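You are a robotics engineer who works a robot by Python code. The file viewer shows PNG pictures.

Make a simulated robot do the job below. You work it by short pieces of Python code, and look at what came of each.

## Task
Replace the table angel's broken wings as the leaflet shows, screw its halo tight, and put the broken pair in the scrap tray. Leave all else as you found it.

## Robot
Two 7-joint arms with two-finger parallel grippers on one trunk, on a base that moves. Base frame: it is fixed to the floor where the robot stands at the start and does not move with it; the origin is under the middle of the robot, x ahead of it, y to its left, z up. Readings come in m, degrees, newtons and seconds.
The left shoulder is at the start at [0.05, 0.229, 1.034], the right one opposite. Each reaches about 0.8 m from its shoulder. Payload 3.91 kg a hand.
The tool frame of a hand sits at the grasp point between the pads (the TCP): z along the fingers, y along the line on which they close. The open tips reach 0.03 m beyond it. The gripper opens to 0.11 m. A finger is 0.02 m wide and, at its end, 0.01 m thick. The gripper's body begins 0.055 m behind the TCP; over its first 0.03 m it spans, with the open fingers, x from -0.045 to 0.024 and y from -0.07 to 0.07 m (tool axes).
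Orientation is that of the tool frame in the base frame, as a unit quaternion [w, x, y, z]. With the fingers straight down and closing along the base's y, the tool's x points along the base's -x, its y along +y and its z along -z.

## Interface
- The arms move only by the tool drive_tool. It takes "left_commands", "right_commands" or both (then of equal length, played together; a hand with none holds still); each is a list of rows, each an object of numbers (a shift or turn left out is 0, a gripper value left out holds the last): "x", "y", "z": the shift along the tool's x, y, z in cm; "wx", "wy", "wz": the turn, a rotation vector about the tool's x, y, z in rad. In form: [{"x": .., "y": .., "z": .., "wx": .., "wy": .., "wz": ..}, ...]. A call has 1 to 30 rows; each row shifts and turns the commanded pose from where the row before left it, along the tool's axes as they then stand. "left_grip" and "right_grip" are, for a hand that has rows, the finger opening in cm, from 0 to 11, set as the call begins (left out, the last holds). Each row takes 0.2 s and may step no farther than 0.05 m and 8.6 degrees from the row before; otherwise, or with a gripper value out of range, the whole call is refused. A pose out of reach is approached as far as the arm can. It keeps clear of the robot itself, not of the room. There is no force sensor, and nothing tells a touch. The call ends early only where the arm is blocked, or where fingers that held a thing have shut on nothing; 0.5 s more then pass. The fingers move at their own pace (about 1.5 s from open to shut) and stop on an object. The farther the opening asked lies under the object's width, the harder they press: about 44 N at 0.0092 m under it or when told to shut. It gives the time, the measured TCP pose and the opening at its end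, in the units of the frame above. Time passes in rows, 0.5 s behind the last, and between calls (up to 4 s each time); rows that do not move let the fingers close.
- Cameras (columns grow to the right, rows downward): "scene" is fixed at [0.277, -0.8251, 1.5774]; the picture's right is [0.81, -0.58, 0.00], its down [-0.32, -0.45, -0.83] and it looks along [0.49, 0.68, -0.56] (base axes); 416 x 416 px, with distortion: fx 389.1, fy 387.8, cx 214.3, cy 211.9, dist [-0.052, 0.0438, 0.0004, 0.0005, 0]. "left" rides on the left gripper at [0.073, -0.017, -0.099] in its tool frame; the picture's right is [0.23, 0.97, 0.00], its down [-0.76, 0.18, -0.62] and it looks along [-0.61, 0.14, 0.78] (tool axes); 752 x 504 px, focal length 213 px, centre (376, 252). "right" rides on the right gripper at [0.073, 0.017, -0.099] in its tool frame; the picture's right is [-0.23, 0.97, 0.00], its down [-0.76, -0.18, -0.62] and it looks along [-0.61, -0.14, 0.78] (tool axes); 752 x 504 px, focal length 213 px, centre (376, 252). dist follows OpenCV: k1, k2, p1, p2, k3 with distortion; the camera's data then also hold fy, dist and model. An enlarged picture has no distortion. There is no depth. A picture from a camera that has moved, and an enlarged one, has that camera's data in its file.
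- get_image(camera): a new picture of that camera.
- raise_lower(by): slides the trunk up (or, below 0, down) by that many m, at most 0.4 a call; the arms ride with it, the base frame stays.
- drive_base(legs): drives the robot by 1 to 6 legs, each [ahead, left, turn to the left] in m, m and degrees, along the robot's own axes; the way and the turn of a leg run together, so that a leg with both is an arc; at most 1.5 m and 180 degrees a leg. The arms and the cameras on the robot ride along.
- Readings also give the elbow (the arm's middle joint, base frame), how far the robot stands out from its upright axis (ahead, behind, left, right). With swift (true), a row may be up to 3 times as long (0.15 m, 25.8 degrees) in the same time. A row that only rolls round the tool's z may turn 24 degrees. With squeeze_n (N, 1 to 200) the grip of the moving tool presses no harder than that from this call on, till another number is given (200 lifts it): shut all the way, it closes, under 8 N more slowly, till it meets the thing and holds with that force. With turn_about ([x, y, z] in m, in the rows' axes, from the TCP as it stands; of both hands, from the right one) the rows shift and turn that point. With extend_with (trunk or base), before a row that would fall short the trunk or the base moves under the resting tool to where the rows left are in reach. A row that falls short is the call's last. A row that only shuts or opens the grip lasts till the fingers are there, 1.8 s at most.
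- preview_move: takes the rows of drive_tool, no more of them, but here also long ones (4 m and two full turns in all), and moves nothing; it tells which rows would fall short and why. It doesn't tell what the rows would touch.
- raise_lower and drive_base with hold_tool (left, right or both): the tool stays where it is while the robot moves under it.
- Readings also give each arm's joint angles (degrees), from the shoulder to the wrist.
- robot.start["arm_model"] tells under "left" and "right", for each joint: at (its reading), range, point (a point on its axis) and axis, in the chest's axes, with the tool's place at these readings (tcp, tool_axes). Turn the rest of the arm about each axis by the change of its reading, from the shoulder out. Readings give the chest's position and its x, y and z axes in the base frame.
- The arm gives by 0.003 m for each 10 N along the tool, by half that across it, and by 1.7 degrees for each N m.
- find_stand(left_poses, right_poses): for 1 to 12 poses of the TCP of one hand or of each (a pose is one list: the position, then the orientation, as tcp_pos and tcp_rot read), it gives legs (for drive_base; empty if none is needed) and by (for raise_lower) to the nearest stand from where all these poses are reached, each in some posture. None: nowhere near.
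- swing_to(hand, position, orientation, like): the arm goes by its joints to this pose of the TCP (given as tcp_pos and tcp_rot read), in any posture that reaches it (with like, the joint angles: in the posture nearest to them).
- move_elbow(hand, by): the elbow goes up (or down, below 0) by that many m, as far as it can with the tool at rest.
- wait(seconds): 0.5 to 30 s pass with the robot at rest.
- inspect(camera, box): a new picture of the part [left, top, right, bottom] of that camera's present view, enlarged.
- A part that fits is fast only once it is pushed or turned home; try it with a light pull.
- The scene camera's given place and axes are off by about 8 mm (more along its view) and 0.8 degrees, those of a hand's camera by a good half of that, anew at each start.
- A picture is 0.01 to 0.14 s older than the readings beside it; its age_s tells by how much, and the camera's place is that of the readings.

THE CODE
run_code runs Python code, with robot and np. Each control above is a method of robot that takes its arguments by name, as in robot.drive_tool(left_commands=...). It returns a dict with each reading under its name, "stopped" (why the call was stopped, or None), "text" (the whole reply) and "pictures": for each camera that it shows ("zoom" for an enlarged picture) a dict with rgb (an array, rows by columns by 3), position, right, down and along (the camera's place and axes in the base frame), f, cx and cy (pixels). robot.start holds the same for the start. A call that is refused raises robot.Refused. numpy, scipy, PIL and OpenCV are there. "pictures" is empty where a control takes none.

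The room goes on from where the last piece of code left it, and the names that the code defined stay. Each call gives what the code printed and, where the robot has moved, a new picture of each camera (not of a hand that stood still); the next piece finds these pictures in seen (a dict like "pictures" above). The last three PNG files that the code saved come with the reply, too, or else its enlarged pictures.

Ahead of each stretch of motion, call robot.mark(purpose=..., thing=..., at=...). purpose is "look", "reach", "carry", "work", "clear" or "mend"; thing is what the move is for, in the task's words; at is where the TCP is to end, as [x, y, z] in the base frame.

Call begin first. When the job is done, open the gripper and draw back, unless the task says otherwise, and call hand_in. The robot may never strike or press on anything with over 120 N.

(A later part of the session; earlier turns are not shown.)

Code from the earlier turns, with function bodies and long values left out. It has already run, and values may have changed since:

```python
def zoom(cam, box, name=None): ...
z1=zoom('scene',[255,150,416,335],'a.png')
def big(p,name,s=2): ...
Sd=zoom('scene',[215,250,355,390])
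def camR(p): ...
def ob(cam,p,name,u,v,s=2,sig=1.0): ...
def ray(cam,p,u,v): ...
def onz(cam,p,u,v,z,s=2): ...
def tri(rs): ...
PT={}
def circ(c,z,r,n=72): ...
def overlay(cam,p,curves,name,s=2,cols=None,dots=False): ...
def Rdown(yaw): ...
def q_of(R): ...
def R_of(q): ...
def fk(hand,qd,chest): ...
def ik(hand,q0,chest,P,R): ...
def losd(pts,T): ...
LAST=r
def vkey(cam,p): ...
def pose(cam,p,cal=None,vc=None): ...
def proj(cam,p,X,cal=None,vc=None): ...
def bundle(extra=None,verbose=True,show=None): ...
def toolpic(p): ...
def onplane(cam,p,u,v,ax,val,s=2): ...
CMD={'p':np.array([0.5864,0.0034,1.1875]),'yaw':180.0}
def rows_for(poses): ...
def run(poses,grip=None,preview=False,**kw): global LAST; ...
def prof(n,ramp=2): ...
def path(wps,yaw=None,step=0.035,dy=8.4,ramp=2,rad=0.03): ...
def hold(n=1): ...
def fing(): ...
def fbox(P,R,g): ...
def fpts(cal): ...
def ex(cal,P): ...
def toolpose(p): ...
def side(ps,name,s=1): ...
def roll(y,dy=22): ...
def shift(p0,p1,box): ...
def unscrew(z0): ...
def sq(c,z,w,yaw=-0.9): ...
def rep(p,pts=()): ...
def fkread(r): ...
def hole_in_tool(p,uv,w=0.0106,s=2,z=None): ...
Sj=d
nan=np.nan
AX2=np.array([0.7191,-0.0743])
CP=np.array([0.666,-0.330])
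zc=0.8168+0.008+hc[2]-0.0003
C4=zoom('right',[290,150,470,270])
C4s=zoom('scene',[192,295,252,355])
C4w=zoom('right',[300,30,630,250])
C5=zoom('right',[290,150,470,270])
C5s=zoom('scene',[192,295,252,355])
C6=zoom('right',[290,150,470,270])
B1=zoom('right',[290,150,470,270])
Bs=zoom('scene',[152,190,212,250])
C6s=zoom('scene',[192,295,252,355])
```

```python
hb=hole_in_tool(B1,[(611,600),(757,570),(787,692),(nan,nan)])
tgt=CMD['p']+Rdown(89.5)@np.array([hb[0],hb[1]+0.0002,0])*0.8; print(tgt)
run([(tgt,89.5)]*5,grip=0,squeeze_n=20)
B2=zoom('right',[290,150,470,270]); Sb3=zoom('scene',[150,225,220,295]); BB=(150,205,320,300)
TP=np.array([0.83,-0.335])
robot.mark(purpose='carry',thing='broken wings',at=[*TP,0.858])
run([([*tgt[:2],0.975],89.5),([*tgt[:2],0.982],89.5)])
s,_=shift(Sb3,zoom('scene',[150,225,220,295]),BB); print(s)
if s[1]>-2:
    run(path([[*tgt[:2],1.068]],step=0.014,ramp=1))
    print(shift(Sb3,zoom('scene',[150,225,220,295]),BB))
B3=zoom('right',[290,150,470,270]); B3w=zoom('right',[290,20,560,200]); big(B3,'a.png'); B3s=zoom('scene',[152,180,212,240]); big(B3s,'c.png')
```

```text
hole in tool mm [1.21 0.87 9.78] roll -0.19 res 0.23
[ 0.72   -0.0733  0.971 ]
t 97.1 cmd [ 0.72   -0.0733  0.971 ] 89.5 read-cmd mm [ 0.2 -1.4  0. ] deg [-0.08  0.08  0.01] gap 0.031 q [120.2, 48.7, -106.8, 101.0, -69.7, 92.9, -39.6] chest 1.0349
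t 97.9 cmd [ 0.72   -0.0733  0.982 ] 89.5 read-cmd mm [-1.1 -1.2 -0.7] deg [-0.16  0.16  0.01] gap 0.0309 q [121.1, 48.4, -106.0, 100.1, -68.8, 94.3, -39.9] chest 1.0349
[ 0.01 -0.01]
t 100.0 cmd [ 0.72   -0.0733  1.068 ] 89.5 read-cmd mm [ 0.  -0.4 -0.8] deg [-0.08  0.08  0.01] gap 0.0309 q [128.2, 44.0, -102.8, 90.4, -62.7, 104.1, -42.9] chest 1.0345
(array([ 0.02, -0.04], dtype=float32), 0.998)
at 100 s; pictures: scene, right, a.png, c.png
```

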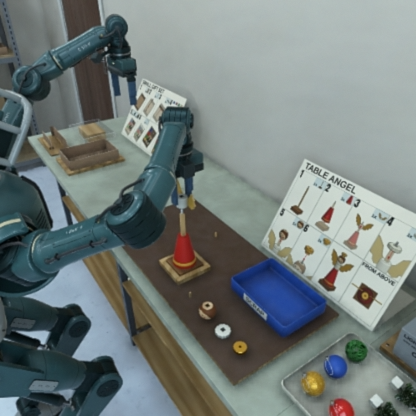

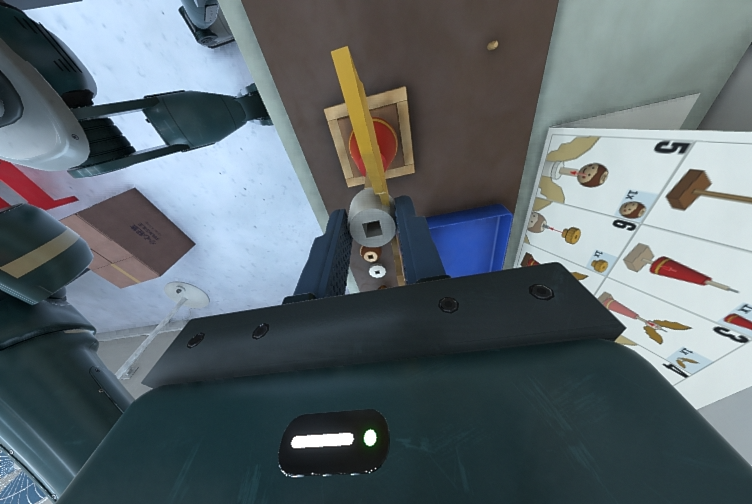

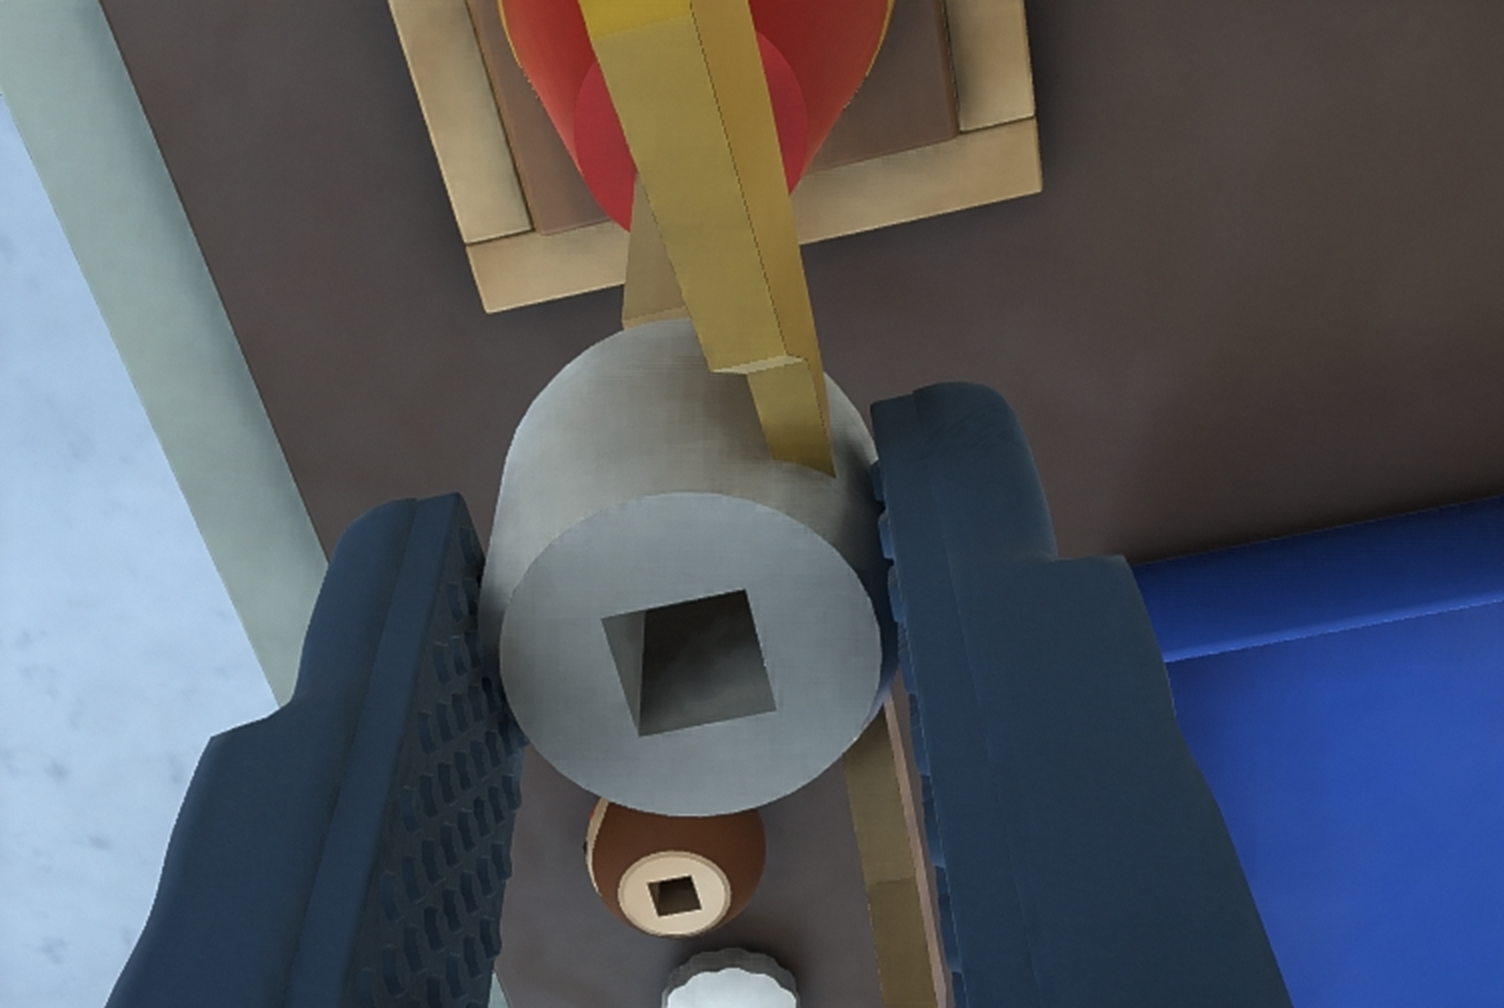

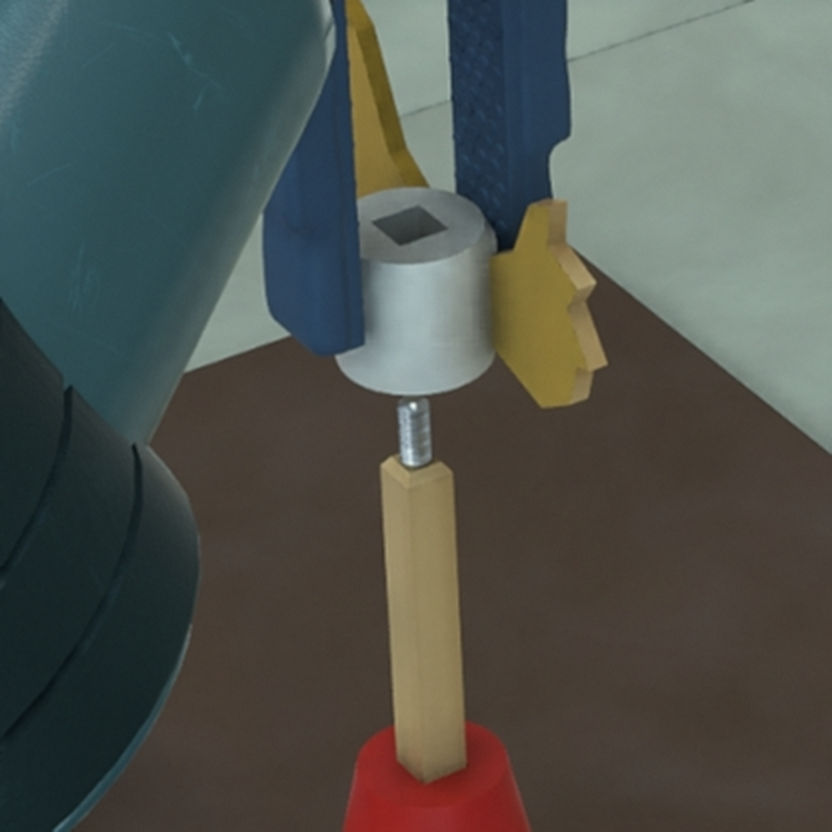

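```python
hb=hole_in_tool(B3,[(602,618),(745,589),(776.5,710),(638,737)])
for uv in [(103,160),(330,47),(655,298),(410,455)]: print('tray',onz('scene',Sd,*uv,0.857))
print('leaflet foot',onz('scene',z1,40,210,0.809,1),onz('scene',z1,288,407,0.809,1))
zt=0.858
ps=path([[*tgt[:2],1.075],[0.79,-0.25,1.06],[*TP,0.97],[*TP,zt+0.014]],rad=0.06,ramp=3)+[([*TP,zt+0.007],89.5),([*TP,zt+0.003],89.5),([*TP,zt],89.5)]
r=run(ps,preview=True)
if 'every row' in r['text']:
    run(ps)
    B4=zoom('right',[290,150,470,270]); print(shift(B3,B4,(280,275,410,385)))
    big(zoom('scene',[225,240,335,350]),'a.png')
```

```text
hole in tool mm [-0.03 -0.21  9.62] roll -0.01 res 0.36
tray [ 0.7762 -0.223   0.857 ]
tray [ 0.915  -0.2248  0.857 ]
tray [ 0.9148 -0.4275  0.857 ]
tray [ 0.7707 -0.4268  0.857 ]
leaflet foot [ 0.9788 -0.1145  0.809 ] [ 0.9669 -0.5363  0.809 ]
every row is in reach
t 104.0 cmd [ 0.83  -0.335  0.858] 89.5 read-cmd mm [-0.4 -1.5  0.1] deg [-0.08  0.08  0.01] gap 0.0309 q [100.6, 49.8, -110.5, 47.6, -76.7, 85.6, -93.4] chest 1.0345
(array([-0.01, -0.05], dtype=float32), 0.983)
at 104 s; pictures: scene, right, a.png
```

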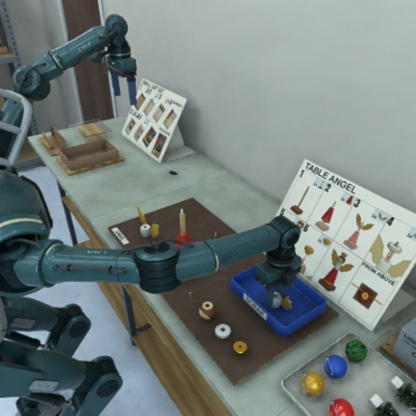

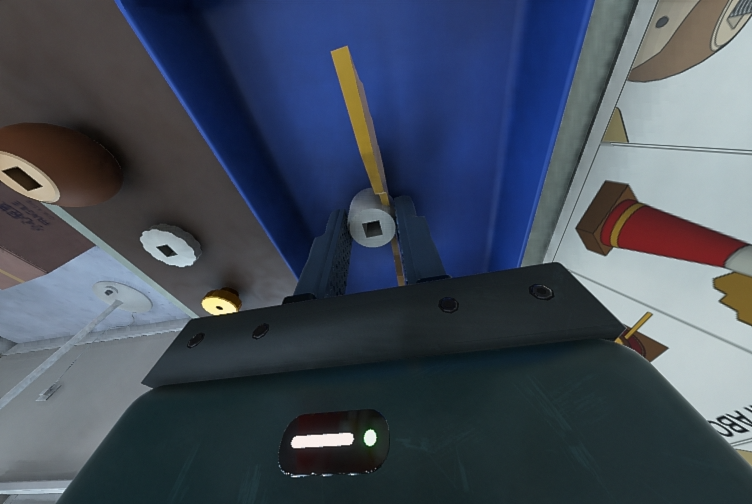

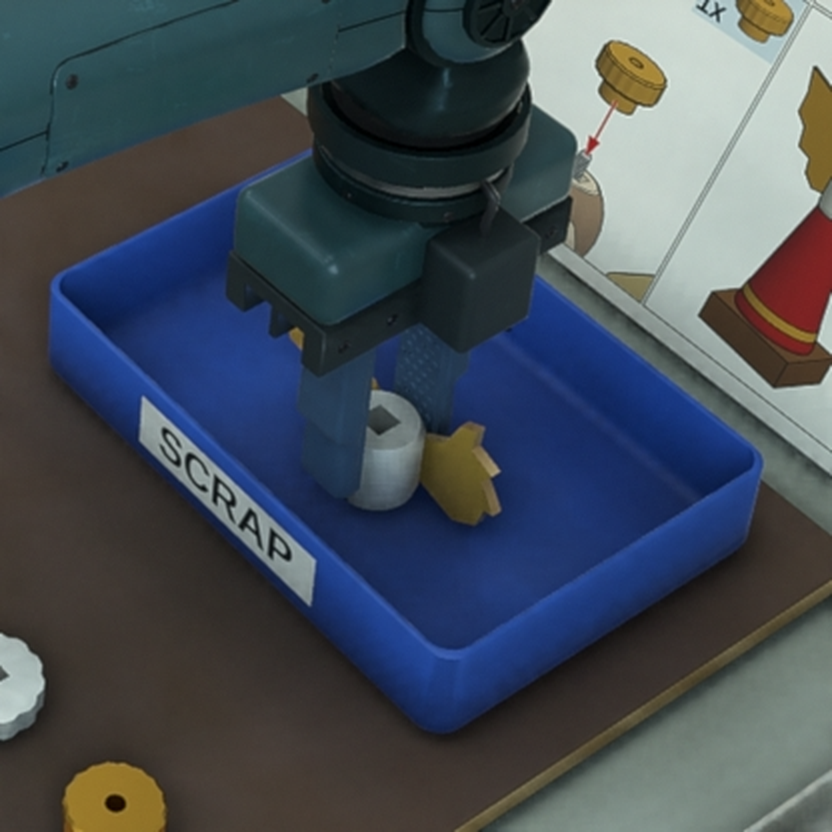

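```python
NW=PT['nw'].copy(); v=PT['tipL']-PT['tipR']; yawN=np.degrees(np.arctan2(v[1],v[0])); print(NW,yawN)
v=PT['r_nl']-PT['r_fr']; print('rod yaw',np.degrees(np.arctan2(v[1],v[0]))-45)
ps=path([[*TP,0.98],[0.78,-0.2,1.085],[0.71,0.05,1.085],[*NW[:2],1.0],[*NW[:2],0.855]],yaw=89.0,rad=0.06,ramp=3)
q=LAST['right_joint angles']; ch=np.array(LAST['chest position']); rod=np.linspace([0.719,-0.0744,0.93],[0.719,-0.0744,1.02],10)
for P,Y in ps:
    q,n,pts=ik('right',q,ch,P,Rdown(Y)); S=np.vstack([np.linspace(pts[1],pts[3],20),np.linspace(pts[3],pts[4],10),np.linspace(pts[4],pts[5],20)])
    print(P,pts[3],np.linalg.norm(S[:,None]-rod,axis=2).min().round(3))
run(ps,preview=True);
```

```text
[0.7024 0.136  0.8444] 89.0810486599428
rod yaw 90.75232944130107
[ 0.83   -0.335   0.8667] [ 0.5324 -0.2932  1.0702] 0.255
[ 0.83   -0.335   0.8841] [ 0.5323 -0.292   1.0771] 0.258
[ 0.83   -0.335   0.9102] [ 0.533  -0.2891  1.0874] 0.261
[ 0.8292 -0.3328  0.9449] [ 0.5343 -0.284   1.1015] 0.266
[ 0.8251 -0.3217  0.9775] [ 0.5315 -0.2818  1.1158] 0.271
[ 0.8176 -0.3015  1.0047] [ 0.5249 -0.2832  1.1282] 0.273
[ 0.8081 -0.2758  1.0261] [ 0.5178 -0.2853  1.1381] 0.272
[ 0.7983 -0.2494  1.0466] [ 0.5132 -0.2847  1.1475] 0.27
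[ 0.7884 -0.2217  1.0651] [ 0.5107 -0.2819  1.1566] 0.269
[ 0.7783 -0.191   1.078 ] [ 0.5099 -0.2782  1.1642] 0.265
[ 0.7684 -0.1583  1.0842] [ 0.5109 -0.2735  1.1701] 0.258
[ 0.7589 -0.1248  1.085 ] [ 0.5139 -0.2674  1.1748] 0.249
[ 0.7496 -0.0913  1.085 ] [ 0.5185 -0.2588  1.1801] 0.243
[ 0.7402 -0.0577  1.085 ] [ 0.5244 -0.2475  1.1862] 0.239
[ 0.7308 -0.0242  1.085 ] [ 0.531  -0.2335  1.1929] 0.237
[0.7216 0.0093 1.0839] [ 0.5382 -0.217   1.1993] 0.238
[0.7139 0.0422 1.076 ] [ 0.5465 -0.1995  1.2029] 0.234
[0.7086 0.0725 1.0598] [ 0.556  -0.1823  1.2024] 0.226
[0.7057 0.0984 1.0368] [ 0.5661 -0.1664  1.1979] 0.214
[0.7039 0.1188 1.0088] [ 0.5759 -0.1532  1.1899] 0.199
[0.7028 0.1316 0.9765] [ 0.5849 -0.1448  1.1788] 0.181
[0.7024 0.1359 0.9421] [ 0.5925 -0.142   1.1655] 0.16
[0.7024 0.136  0.9072] [ 0.5992 -0.1413  1.151 ] 0.139
[0.7024 0.136  0.8811] [ 0.6041 -0.1399  1.1396] 0.123
[0.7024 0.136  0.8637] [ 0.6073 -0.1385  1.1317] 0.113
[0.7024 0.136  0.855 ] [ 0.6088 -0.1376  1.1276] 0.109
every row is in reach
at 104 s; pictures: scene
```

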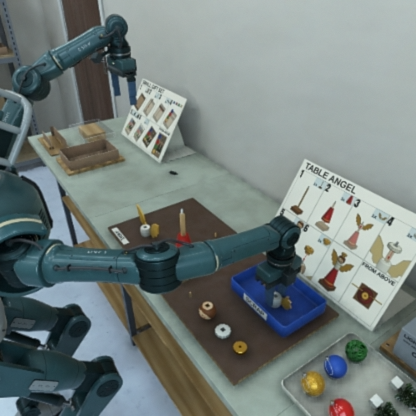

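```python
robot.mark(purpose='clear',thing='broken wings',at=[*TP,0.96])
run([([*TP,0.8568],89.5)],grip=5.0)
robot.mark(purpose='reach',thing='new wings',at=[*NW[:2],0.855])
run(path([[*TP,0.98],[0.78,-0.2,1.085],[0.71,0.05,1.085],[*NW[:2],1.0],[*NW[:2],0.90]],yaw=89.0,rad=0.06,ramp=3))
def clear_rod():
    _,_,pts,_=fk('right',LAST['right_joint angles'],np.array(LAST['chest position'])); S=np.vstack([np.linspace(pts[1],pts[3],20),np.linspace(pts[3],pts[4],10),np.linspace(pts[4],pts[5],20)])
    return pts[3],np.linalg.norm(S[:,None]-rod,axis=2).min().round(3)
print(clear_rod())
N1=zoom('right',[300,130,450,230]); big(N1,'a.png'); big(zoom('scene',[225,240,335,350]),'b.png',1.5 if False else 1)
```

```text
t 104.6 cmd [ 0.83   -0.335   0.8568] 89.5 read-cmd mm [-0.1 -0.2 -0.5] deg [-0.08  0.08  0.01] gap 0.0498 q [100.5, 49.8, -110.5, 47.7, -76.7, 85.5, -93.4] chest 1.0345
t 110.0 cmd [0.7024 0.136  0.9   ] 89.0 read-cmd mm [-0.3 -0.7  0.8] deg [ 0.08 -0.24  0.03] gap 0.0498 q [113.2, 17.0, -107.8, 96.7, -68.9, 77.5, -15.2] chest 1.0344
(array([ 0.6006, -0.1412,  1.1479]), np.float64(0.135))
at 110 s; pictures: scene, right, a.png, b.png
```

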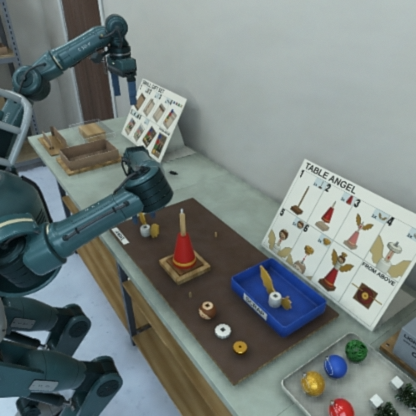

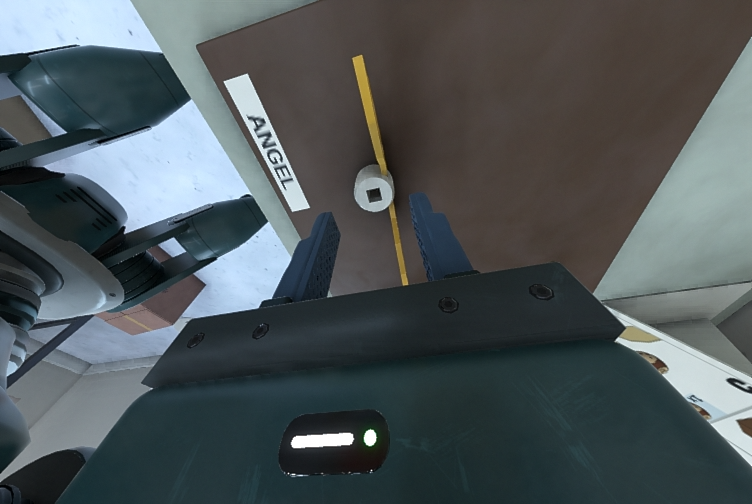

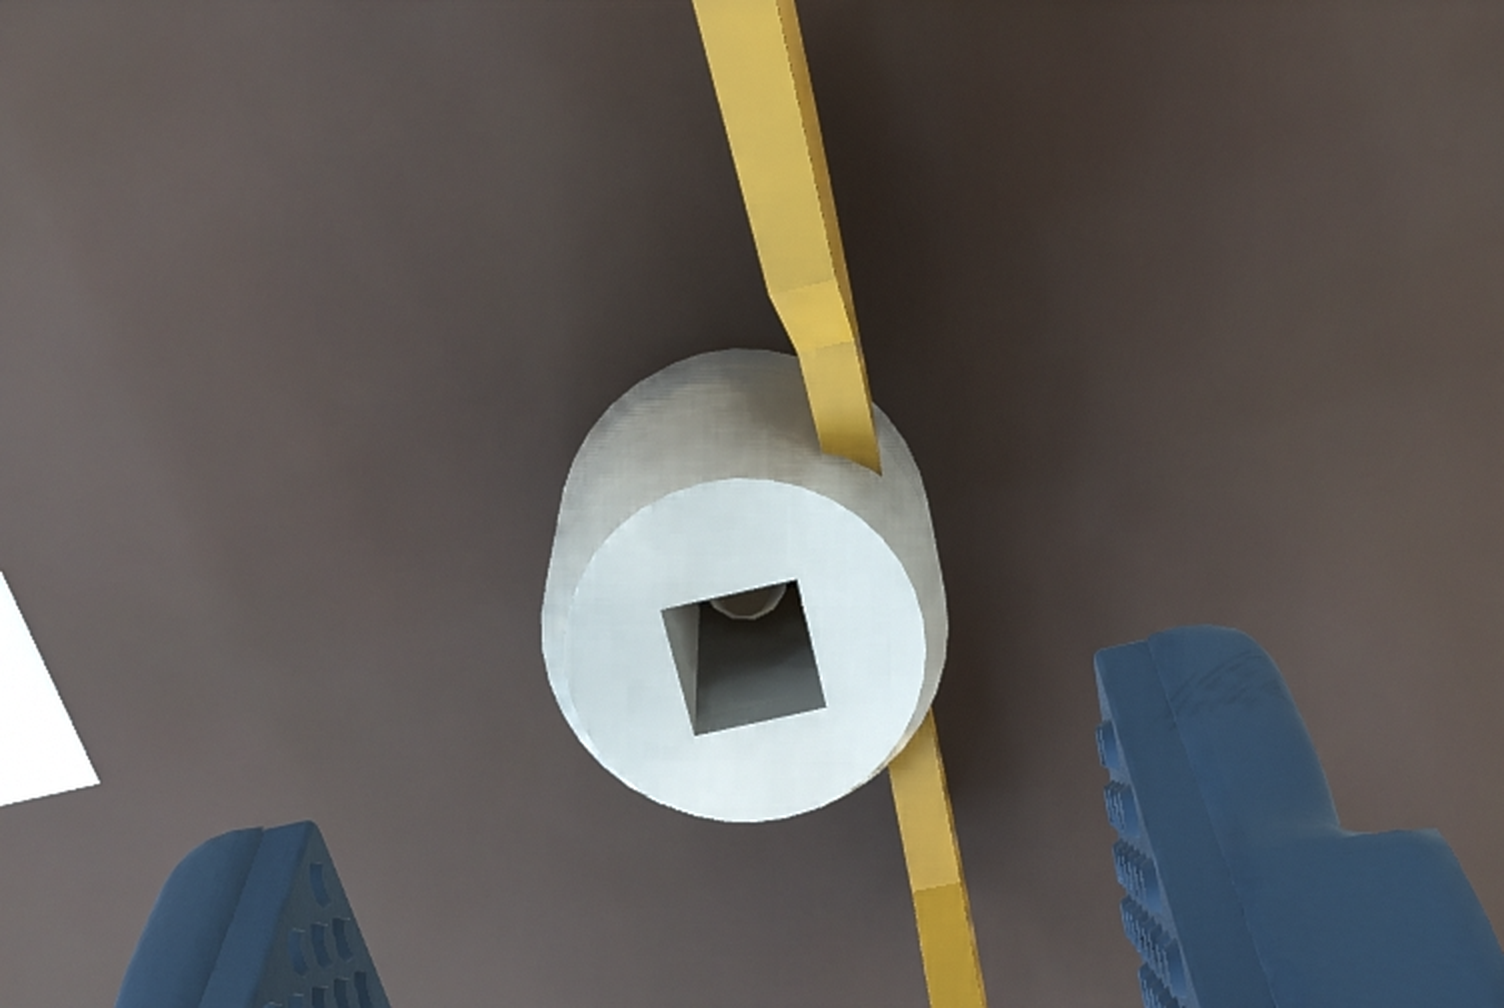

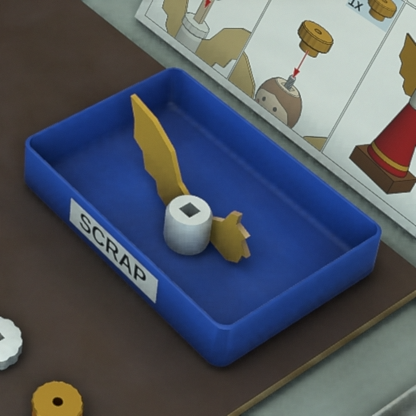

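```python
hn=hole_in_tool(N1,[(660.5,610),(798,578.5),(826,707),(694,736)])
t=CMD['p']+R_of(LAST['right_tcp_rot'])@np.array([hn[0],hn[1]+0.0002,hn[2]-0.0100]); print(t)
t[:2]=0.7*t[:2]+0.3*NW[:2]; t[2]=0.5*(t[2]+0.8545)
run(path([t],step=0.02,ramp=1)); print(clear_rod())
run(hold(1),grip=0,squeeze_n=15)
N2=zoom('right',[290,150,470,270])
if 0.029<LAST['right_finger_gap']<0.033:
    AX3=np.array([0.7195,-0.0738])
    robot.mark(purpose='carry',thing='new wings',at=[*AX3,0.971])
    ps=[([*t[:2],t[2]+0.005],89.0),([*t[:2],t[2]+0.016],89.0)]
    keep=CMD['p'].copy(); CMD['p']=np.array(ps[-1][0])
    ps+=path([[*t[:2],0.99],[0.71,0.07,1.085],[*AX3,1.085],[*AX3,1.066]],yaw=89.6,rad=0.05,ramp=2); CMD['p']=keep
    run(ps)
N3=zoom('right',[290,150,470,270]); N3w=zoom('right',[290,20,560,200]); big(N3,'a.png'); big(N3w,'b.png'); N3s=zoom('scene',[152,180,212,240]); big(N3s,'c.png')
```

```text
hole in tool mm [ 1.76  1.13 54.37] roll 0.04 res 0.29
[0.7039 0.1378 0.8556]
t 111.2 cmd [0.7035 0.1373 0.8551] 89.0 read-cmd mm [-0.9 -0.9 -2.2] deg [ 0.08 -0.24  0.03] gap 0.0498 q [109.6, 15.9, -111.8, 97.2, -72.7, 72.3, -14.0] chest 1.0346
(array([ 0.6087, -0.1359,  1.1294]), np.float64(0.11))
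t 113.0 cmd [0.7035 0.1373 0.8551] 89.0 read-cmd mm [-0.9 -0.9 -2.3] deg [ 0.08 -0.24  0.03] gap 0.0308 q [109.6, 15.9, -111.8, 97.2, -72.7, 72.3, -14.0] chest 1.0346
t 116.4 cmd [ 0.7195 -0.0738  1.066 ] 89.6 read-cmd mm [-1.1 -1.5 -1.9] deg [-0.16 -0.16 -0.09] gap 0.0308 q [128.1, 44.5, -102.9, 91.2, -62.9, 103.7, -42.6] chest 1.0344
at 116 s; pictures: scene, right, a.png, b.png, c.png
```

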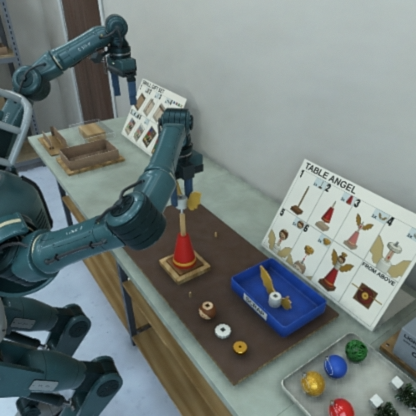

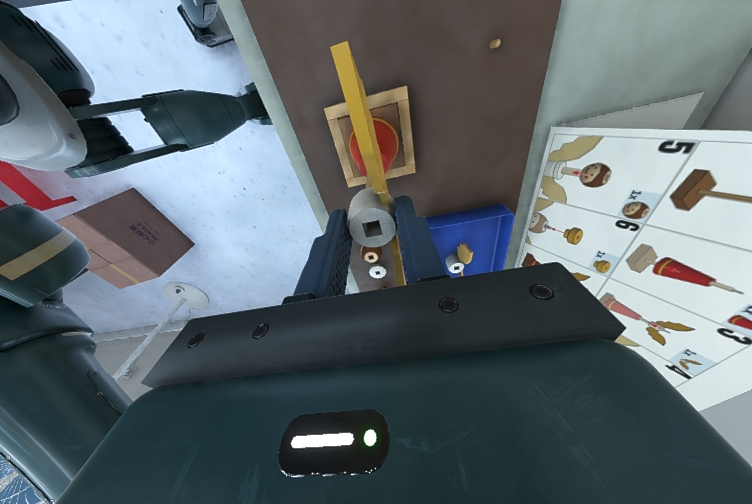

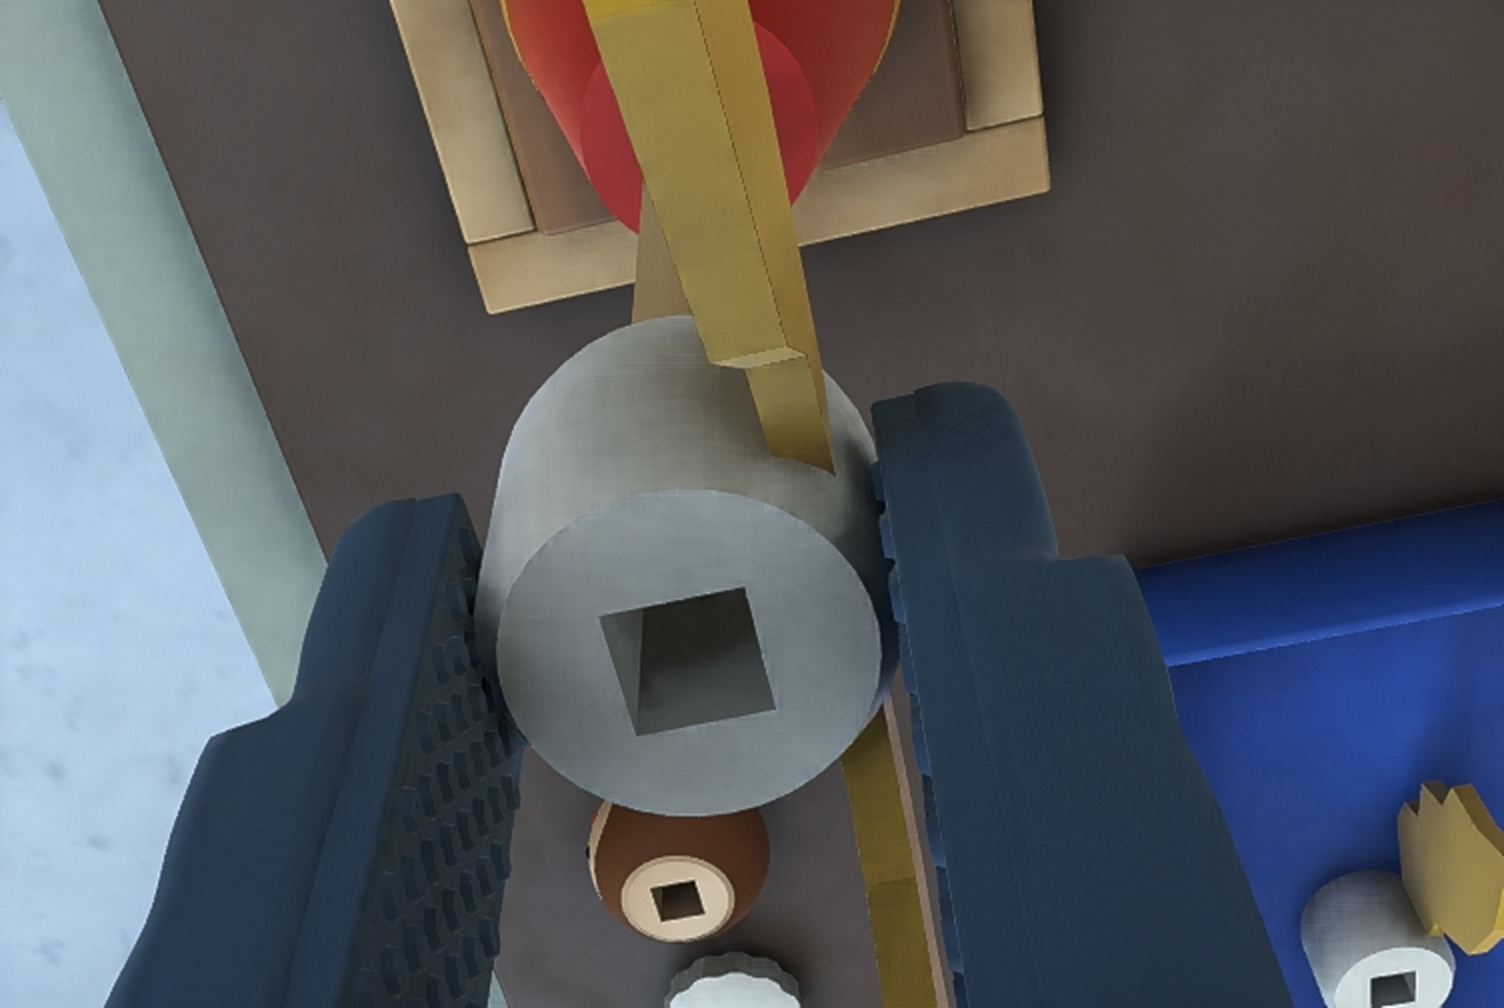

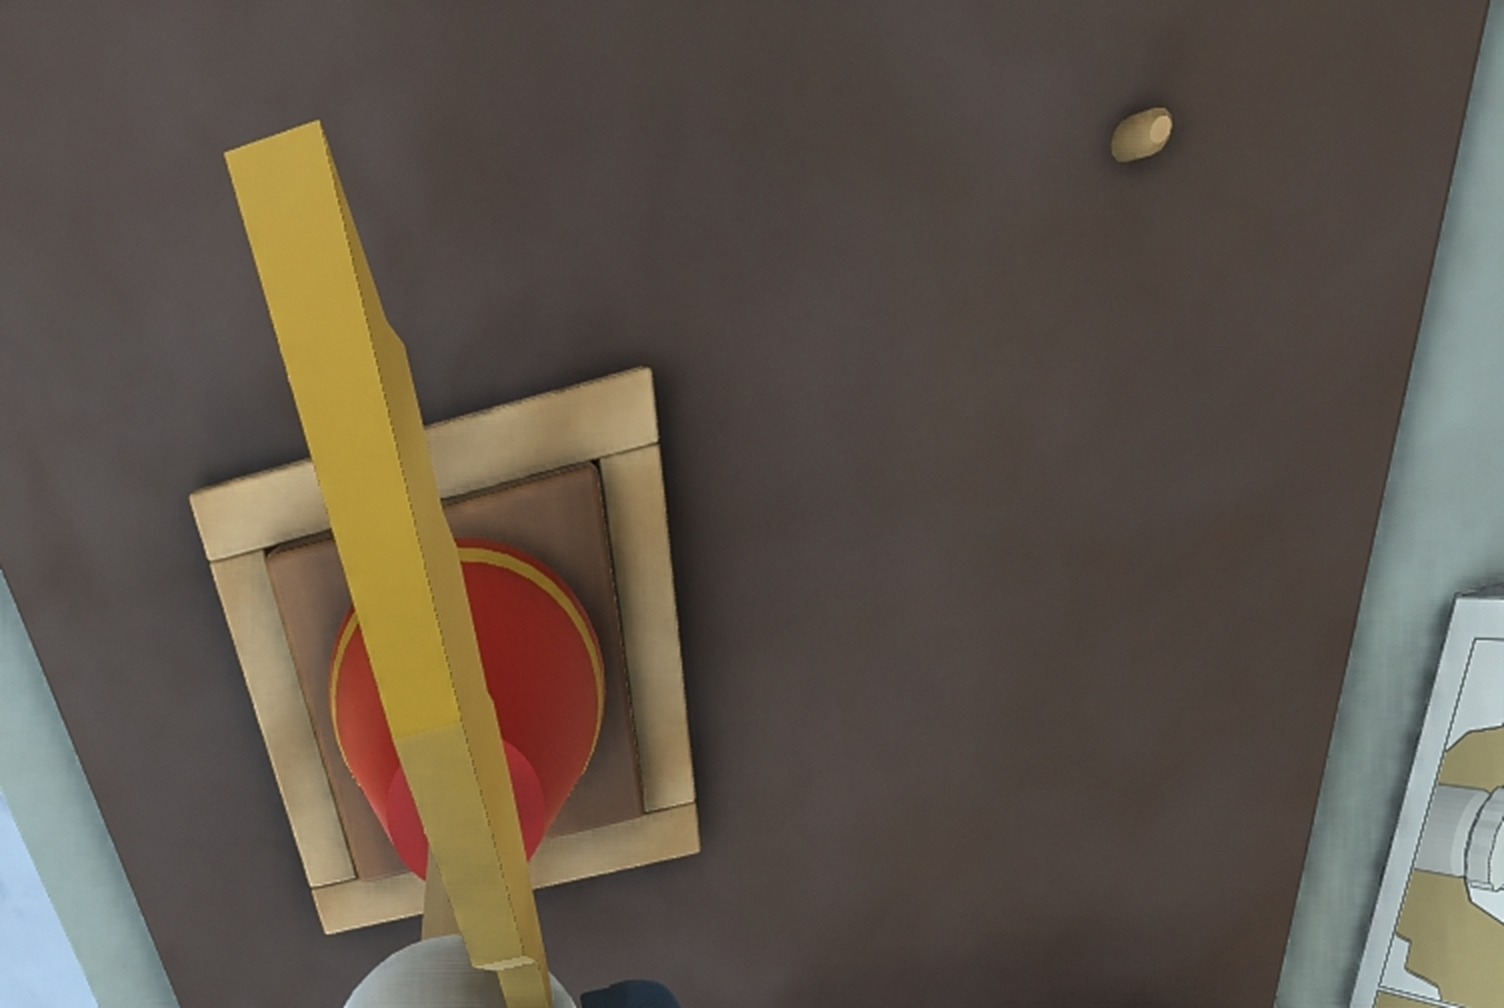

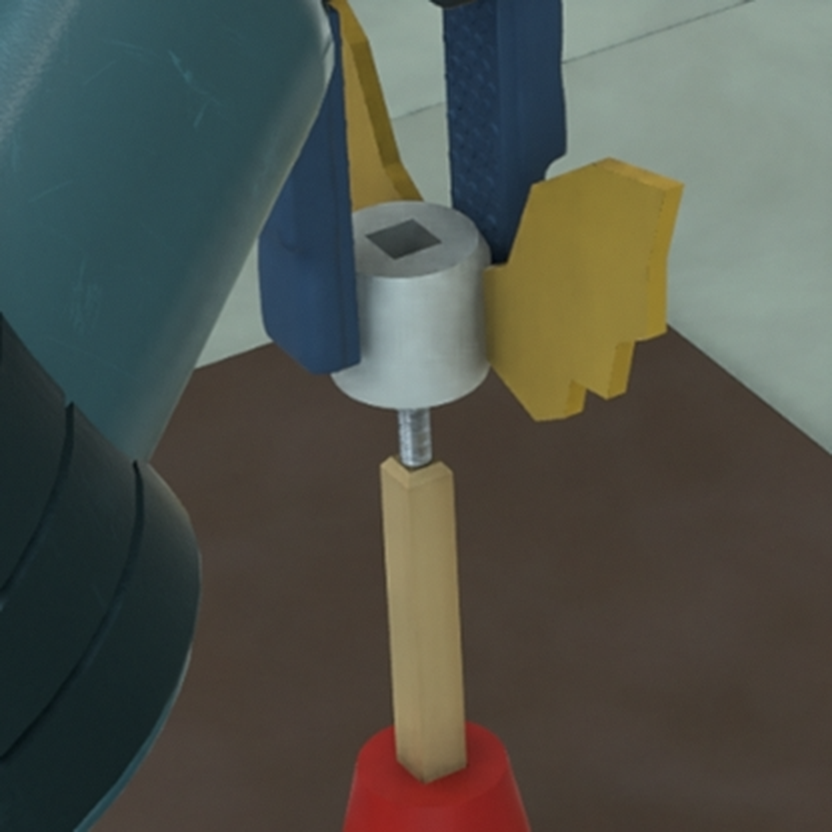

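```python
hn=hole_in_tool(N3,[(599,616.5),(744.5,586.5),(776,709),(636,736)])
for n,u,v in [('fr_fr',1050,190),('fr_nr',489,315)]: ob('right',N3,n,u,v,sig=2)
for n,u,v in [('fr_nl',189,497),('fr_fl',651,369),('peg3',1160.5,129)]: ob('right',N3w,n,u,v,sig=2 if n[:2]=='fr' else 1)
ob('right',N3,'n_nl',599,616.5);ob('right',N3,'n_fr',776,709);ob('scene',N3s,'n_nl',365.5,236);ob('scene',N3s,'n_fr',442,242)
bundle(ex,show=['stud2','n_nl','n_fr']); rep(N3,['n_nl','n_fr','stud2'])
c=(PT['n_nl']+PT['n_fr'])/2; print(c,(PT['stud2']-c)*1e3); print('rod moved',shift(Sj,N3s,(185,222,232,260)))
```

```text
hole in tool mm [ 0.87 -0.1   8.4 ] roll -0.05 res 0.24
scene [ 2.3 -3.  10.2] [ 0.36  0.22 -0.03] +- [1.3 2.4 2. ] [0.07 0.08 0.05]
left [-4.3 -0.3  7.5] [-0.32  0.36  0.42] +- [0.9 1.7 2.1] [0.08 0.09 0.08]
right [1.2 4.5 1.7] [-0.16  0.3  -0.02] +- [0.3 1.6 2. ] [0.04 0.05 0.07]
n_fr [ 0.7239 -0.0799  1.055 ] [0.4 0.4 2.6] maxres [0.2 0.4]
n_nl [ 0.7133 -0.0693  1.0548] [0.4 0.4 2.6] maxres [0.2 0.5]
stud2 [ 0.719  -0.0745  1.0192] [0.3 0.4 2.6] maxres [0.1 0.2]
tool [ 0.7188 -0.0749  1.0642] minus cmd mm [-0.7  -1.06 -1.79] deg [-0.24 -0.1  -0.03]
n_nl in tool [ 5.56 -5.55  9.41]
n_fr in tool [-4.94  5.12  9.23]
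stud2 in tool [ 0.53  0.07 44.96]
[ 0.7186 -0.0746  1.0549] [  0.348    0.0653 -35.6386]
rod moved (array([ 1.2 , -0.16], dtype=float32), 0.826)
at 116 s; pictures: none, as the robot has not moved
```

```python
xy=CMD['p'][:2]+[0.0004,0.0001]; Y=89.6
run([([*xy,z],Y) for z in (1.060,1.053,1.047,1.043,1.040,1.037,1.034)])
a=zoom('right',[290,150,470,270]); s,_=shift(N3,a,(280,275,410,385)); print('slip',s)
if np.abs(s).max()<2 and LAST['right_tcp_pos'][2]<1.037:
    run(path([[*xy,0.976]],step=0.014,ramp=1)+[([*xy,0.973],Y),([*xy,0.9705],Y)])
    a=zoom('right',[290,150,470,270]); s,_=shift(N3,a,(280,275,410,300)); print('slip',s)
N4=a; N4s=zoom('scene',[152,190,212,250]); side([B2,N4],'a.png'); side([Bs,N4s],'b.png',2)
```

```text
t 118.1 cmd [ 0.7199 -0.0737  1.034 ] 89.6 read-cmd mm [-0.4  0.2 -1. ] deg [-0.16  0.   -0.09] gap 0.0308 q [125.3, 46.0, -103.7, 94.8, -65.0, 100.4, -41.4] chest 1.0343
slip [0.29 1.22]
t 120.0 cmd [ 0.7199 -0.0737  0.9705] 89.6 read-cmd mm [-0.6 -1.  -0.3] deg [-0.16  0.   -0.09] gap 0.0308 q [120.8, 48.7, -107.5, 101.0, -69.4, 92.5, -39.8] chest 1.0344
slip [280.78 109.14]
at 120 s; pictures: scene, right, a.png, b.png
```

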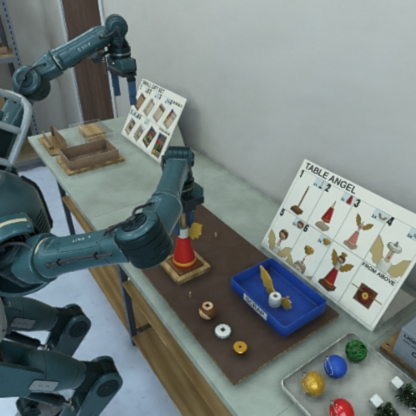

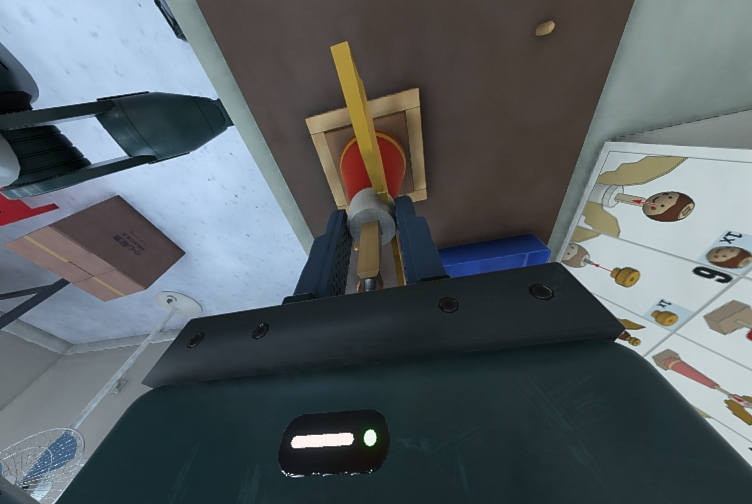

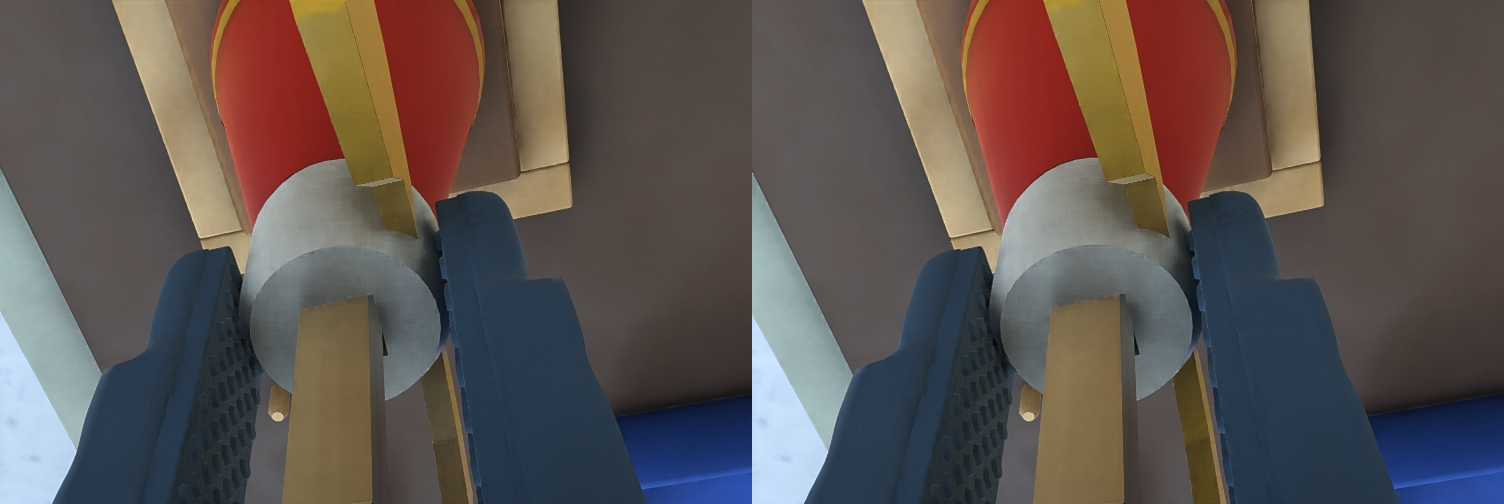

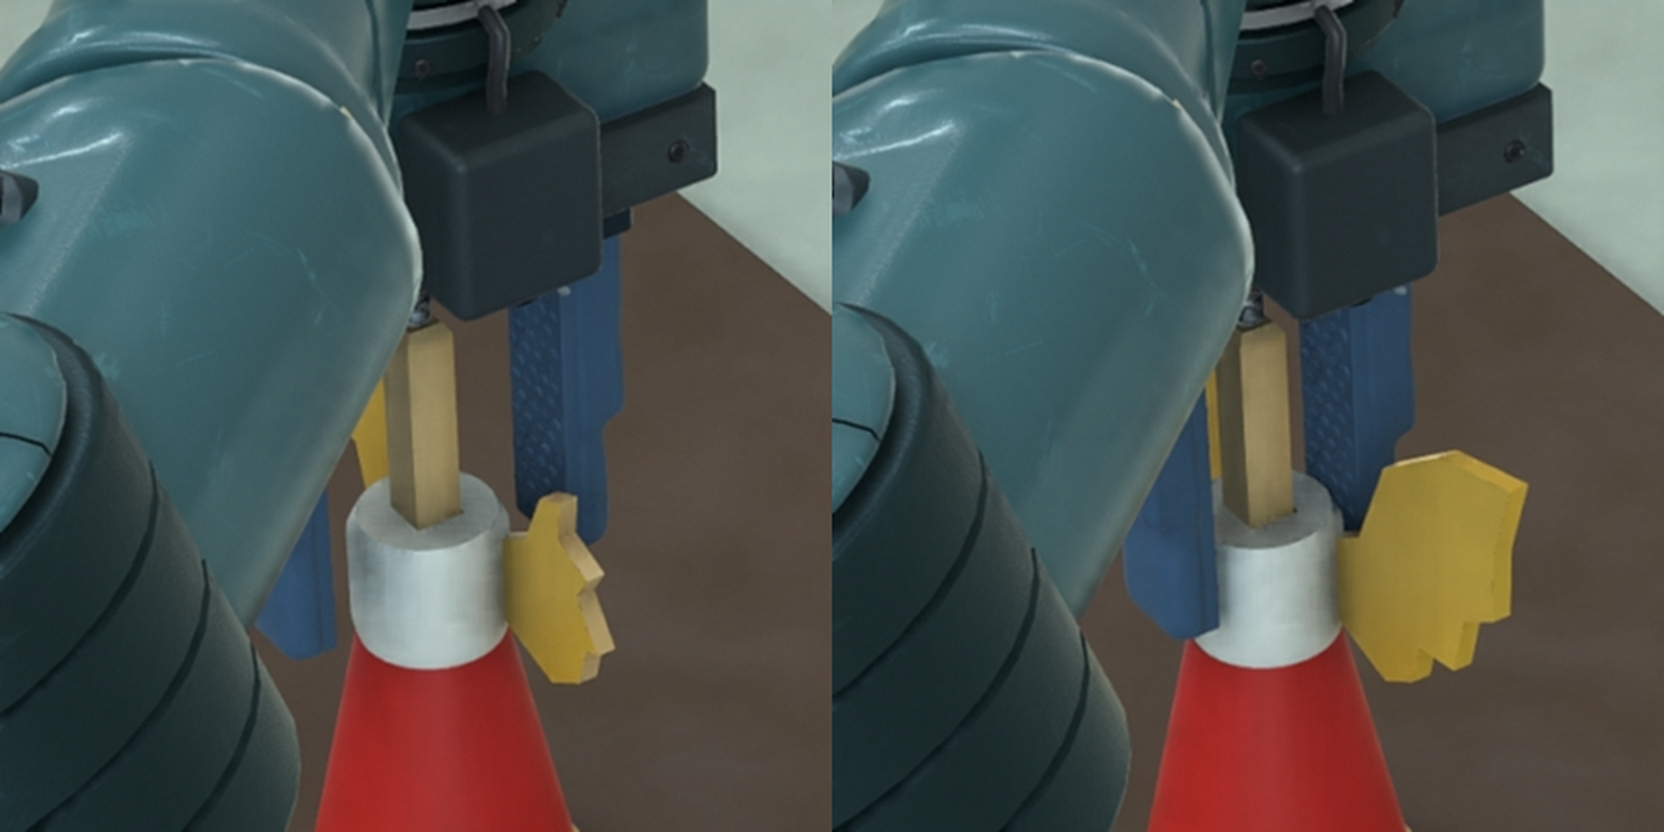

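```python
robot.mark(purpose='clear',thing='new wings',at=[*xy,1.07])
run([([*xy,0.970],Y)],grip=5.4)
CG=np.array([0.666,-0.3298,0.846])
robot.mark(purpose='reach',thing='collar',at=CG.tolist())
run(path([[*xy,1.085],[0.68,-0.22,1.075],[*CG[:2],0.95],CG],yaw=89.5,rad=0.05,ramp=3))
D1=zoom('right',[290,150,470,270]); big(D1,'a.png'); Dn=zoom('scene',[152,190,212,250]); big(Dn,'b.png',1)
```

```text
t 120.8 cmd [ 0.7199 -0.0737  0.97  ] 89.6 read-cmd mm [-0.6 -1.1  0.2] deg [-0.16  0.   -0.17] gap 0.0541 q [120.8, 48.7, -107.5, 101.0, -69.4, 92.5, -39.8] chest 1.0345
t 124.8 cmd [ 0.666  -0.3298  0.846 ] 89.5 read-cmd mm [-1.3  0.1  0. ] deg [-0.16  0.    0.01] gap 0.0541 q [115.2, 84.5, -116.8, 97.9, -88.1, 87.9, -76.6] chest 1.0345
at 125 s; pictures: scene, right, a.png, b.png
```

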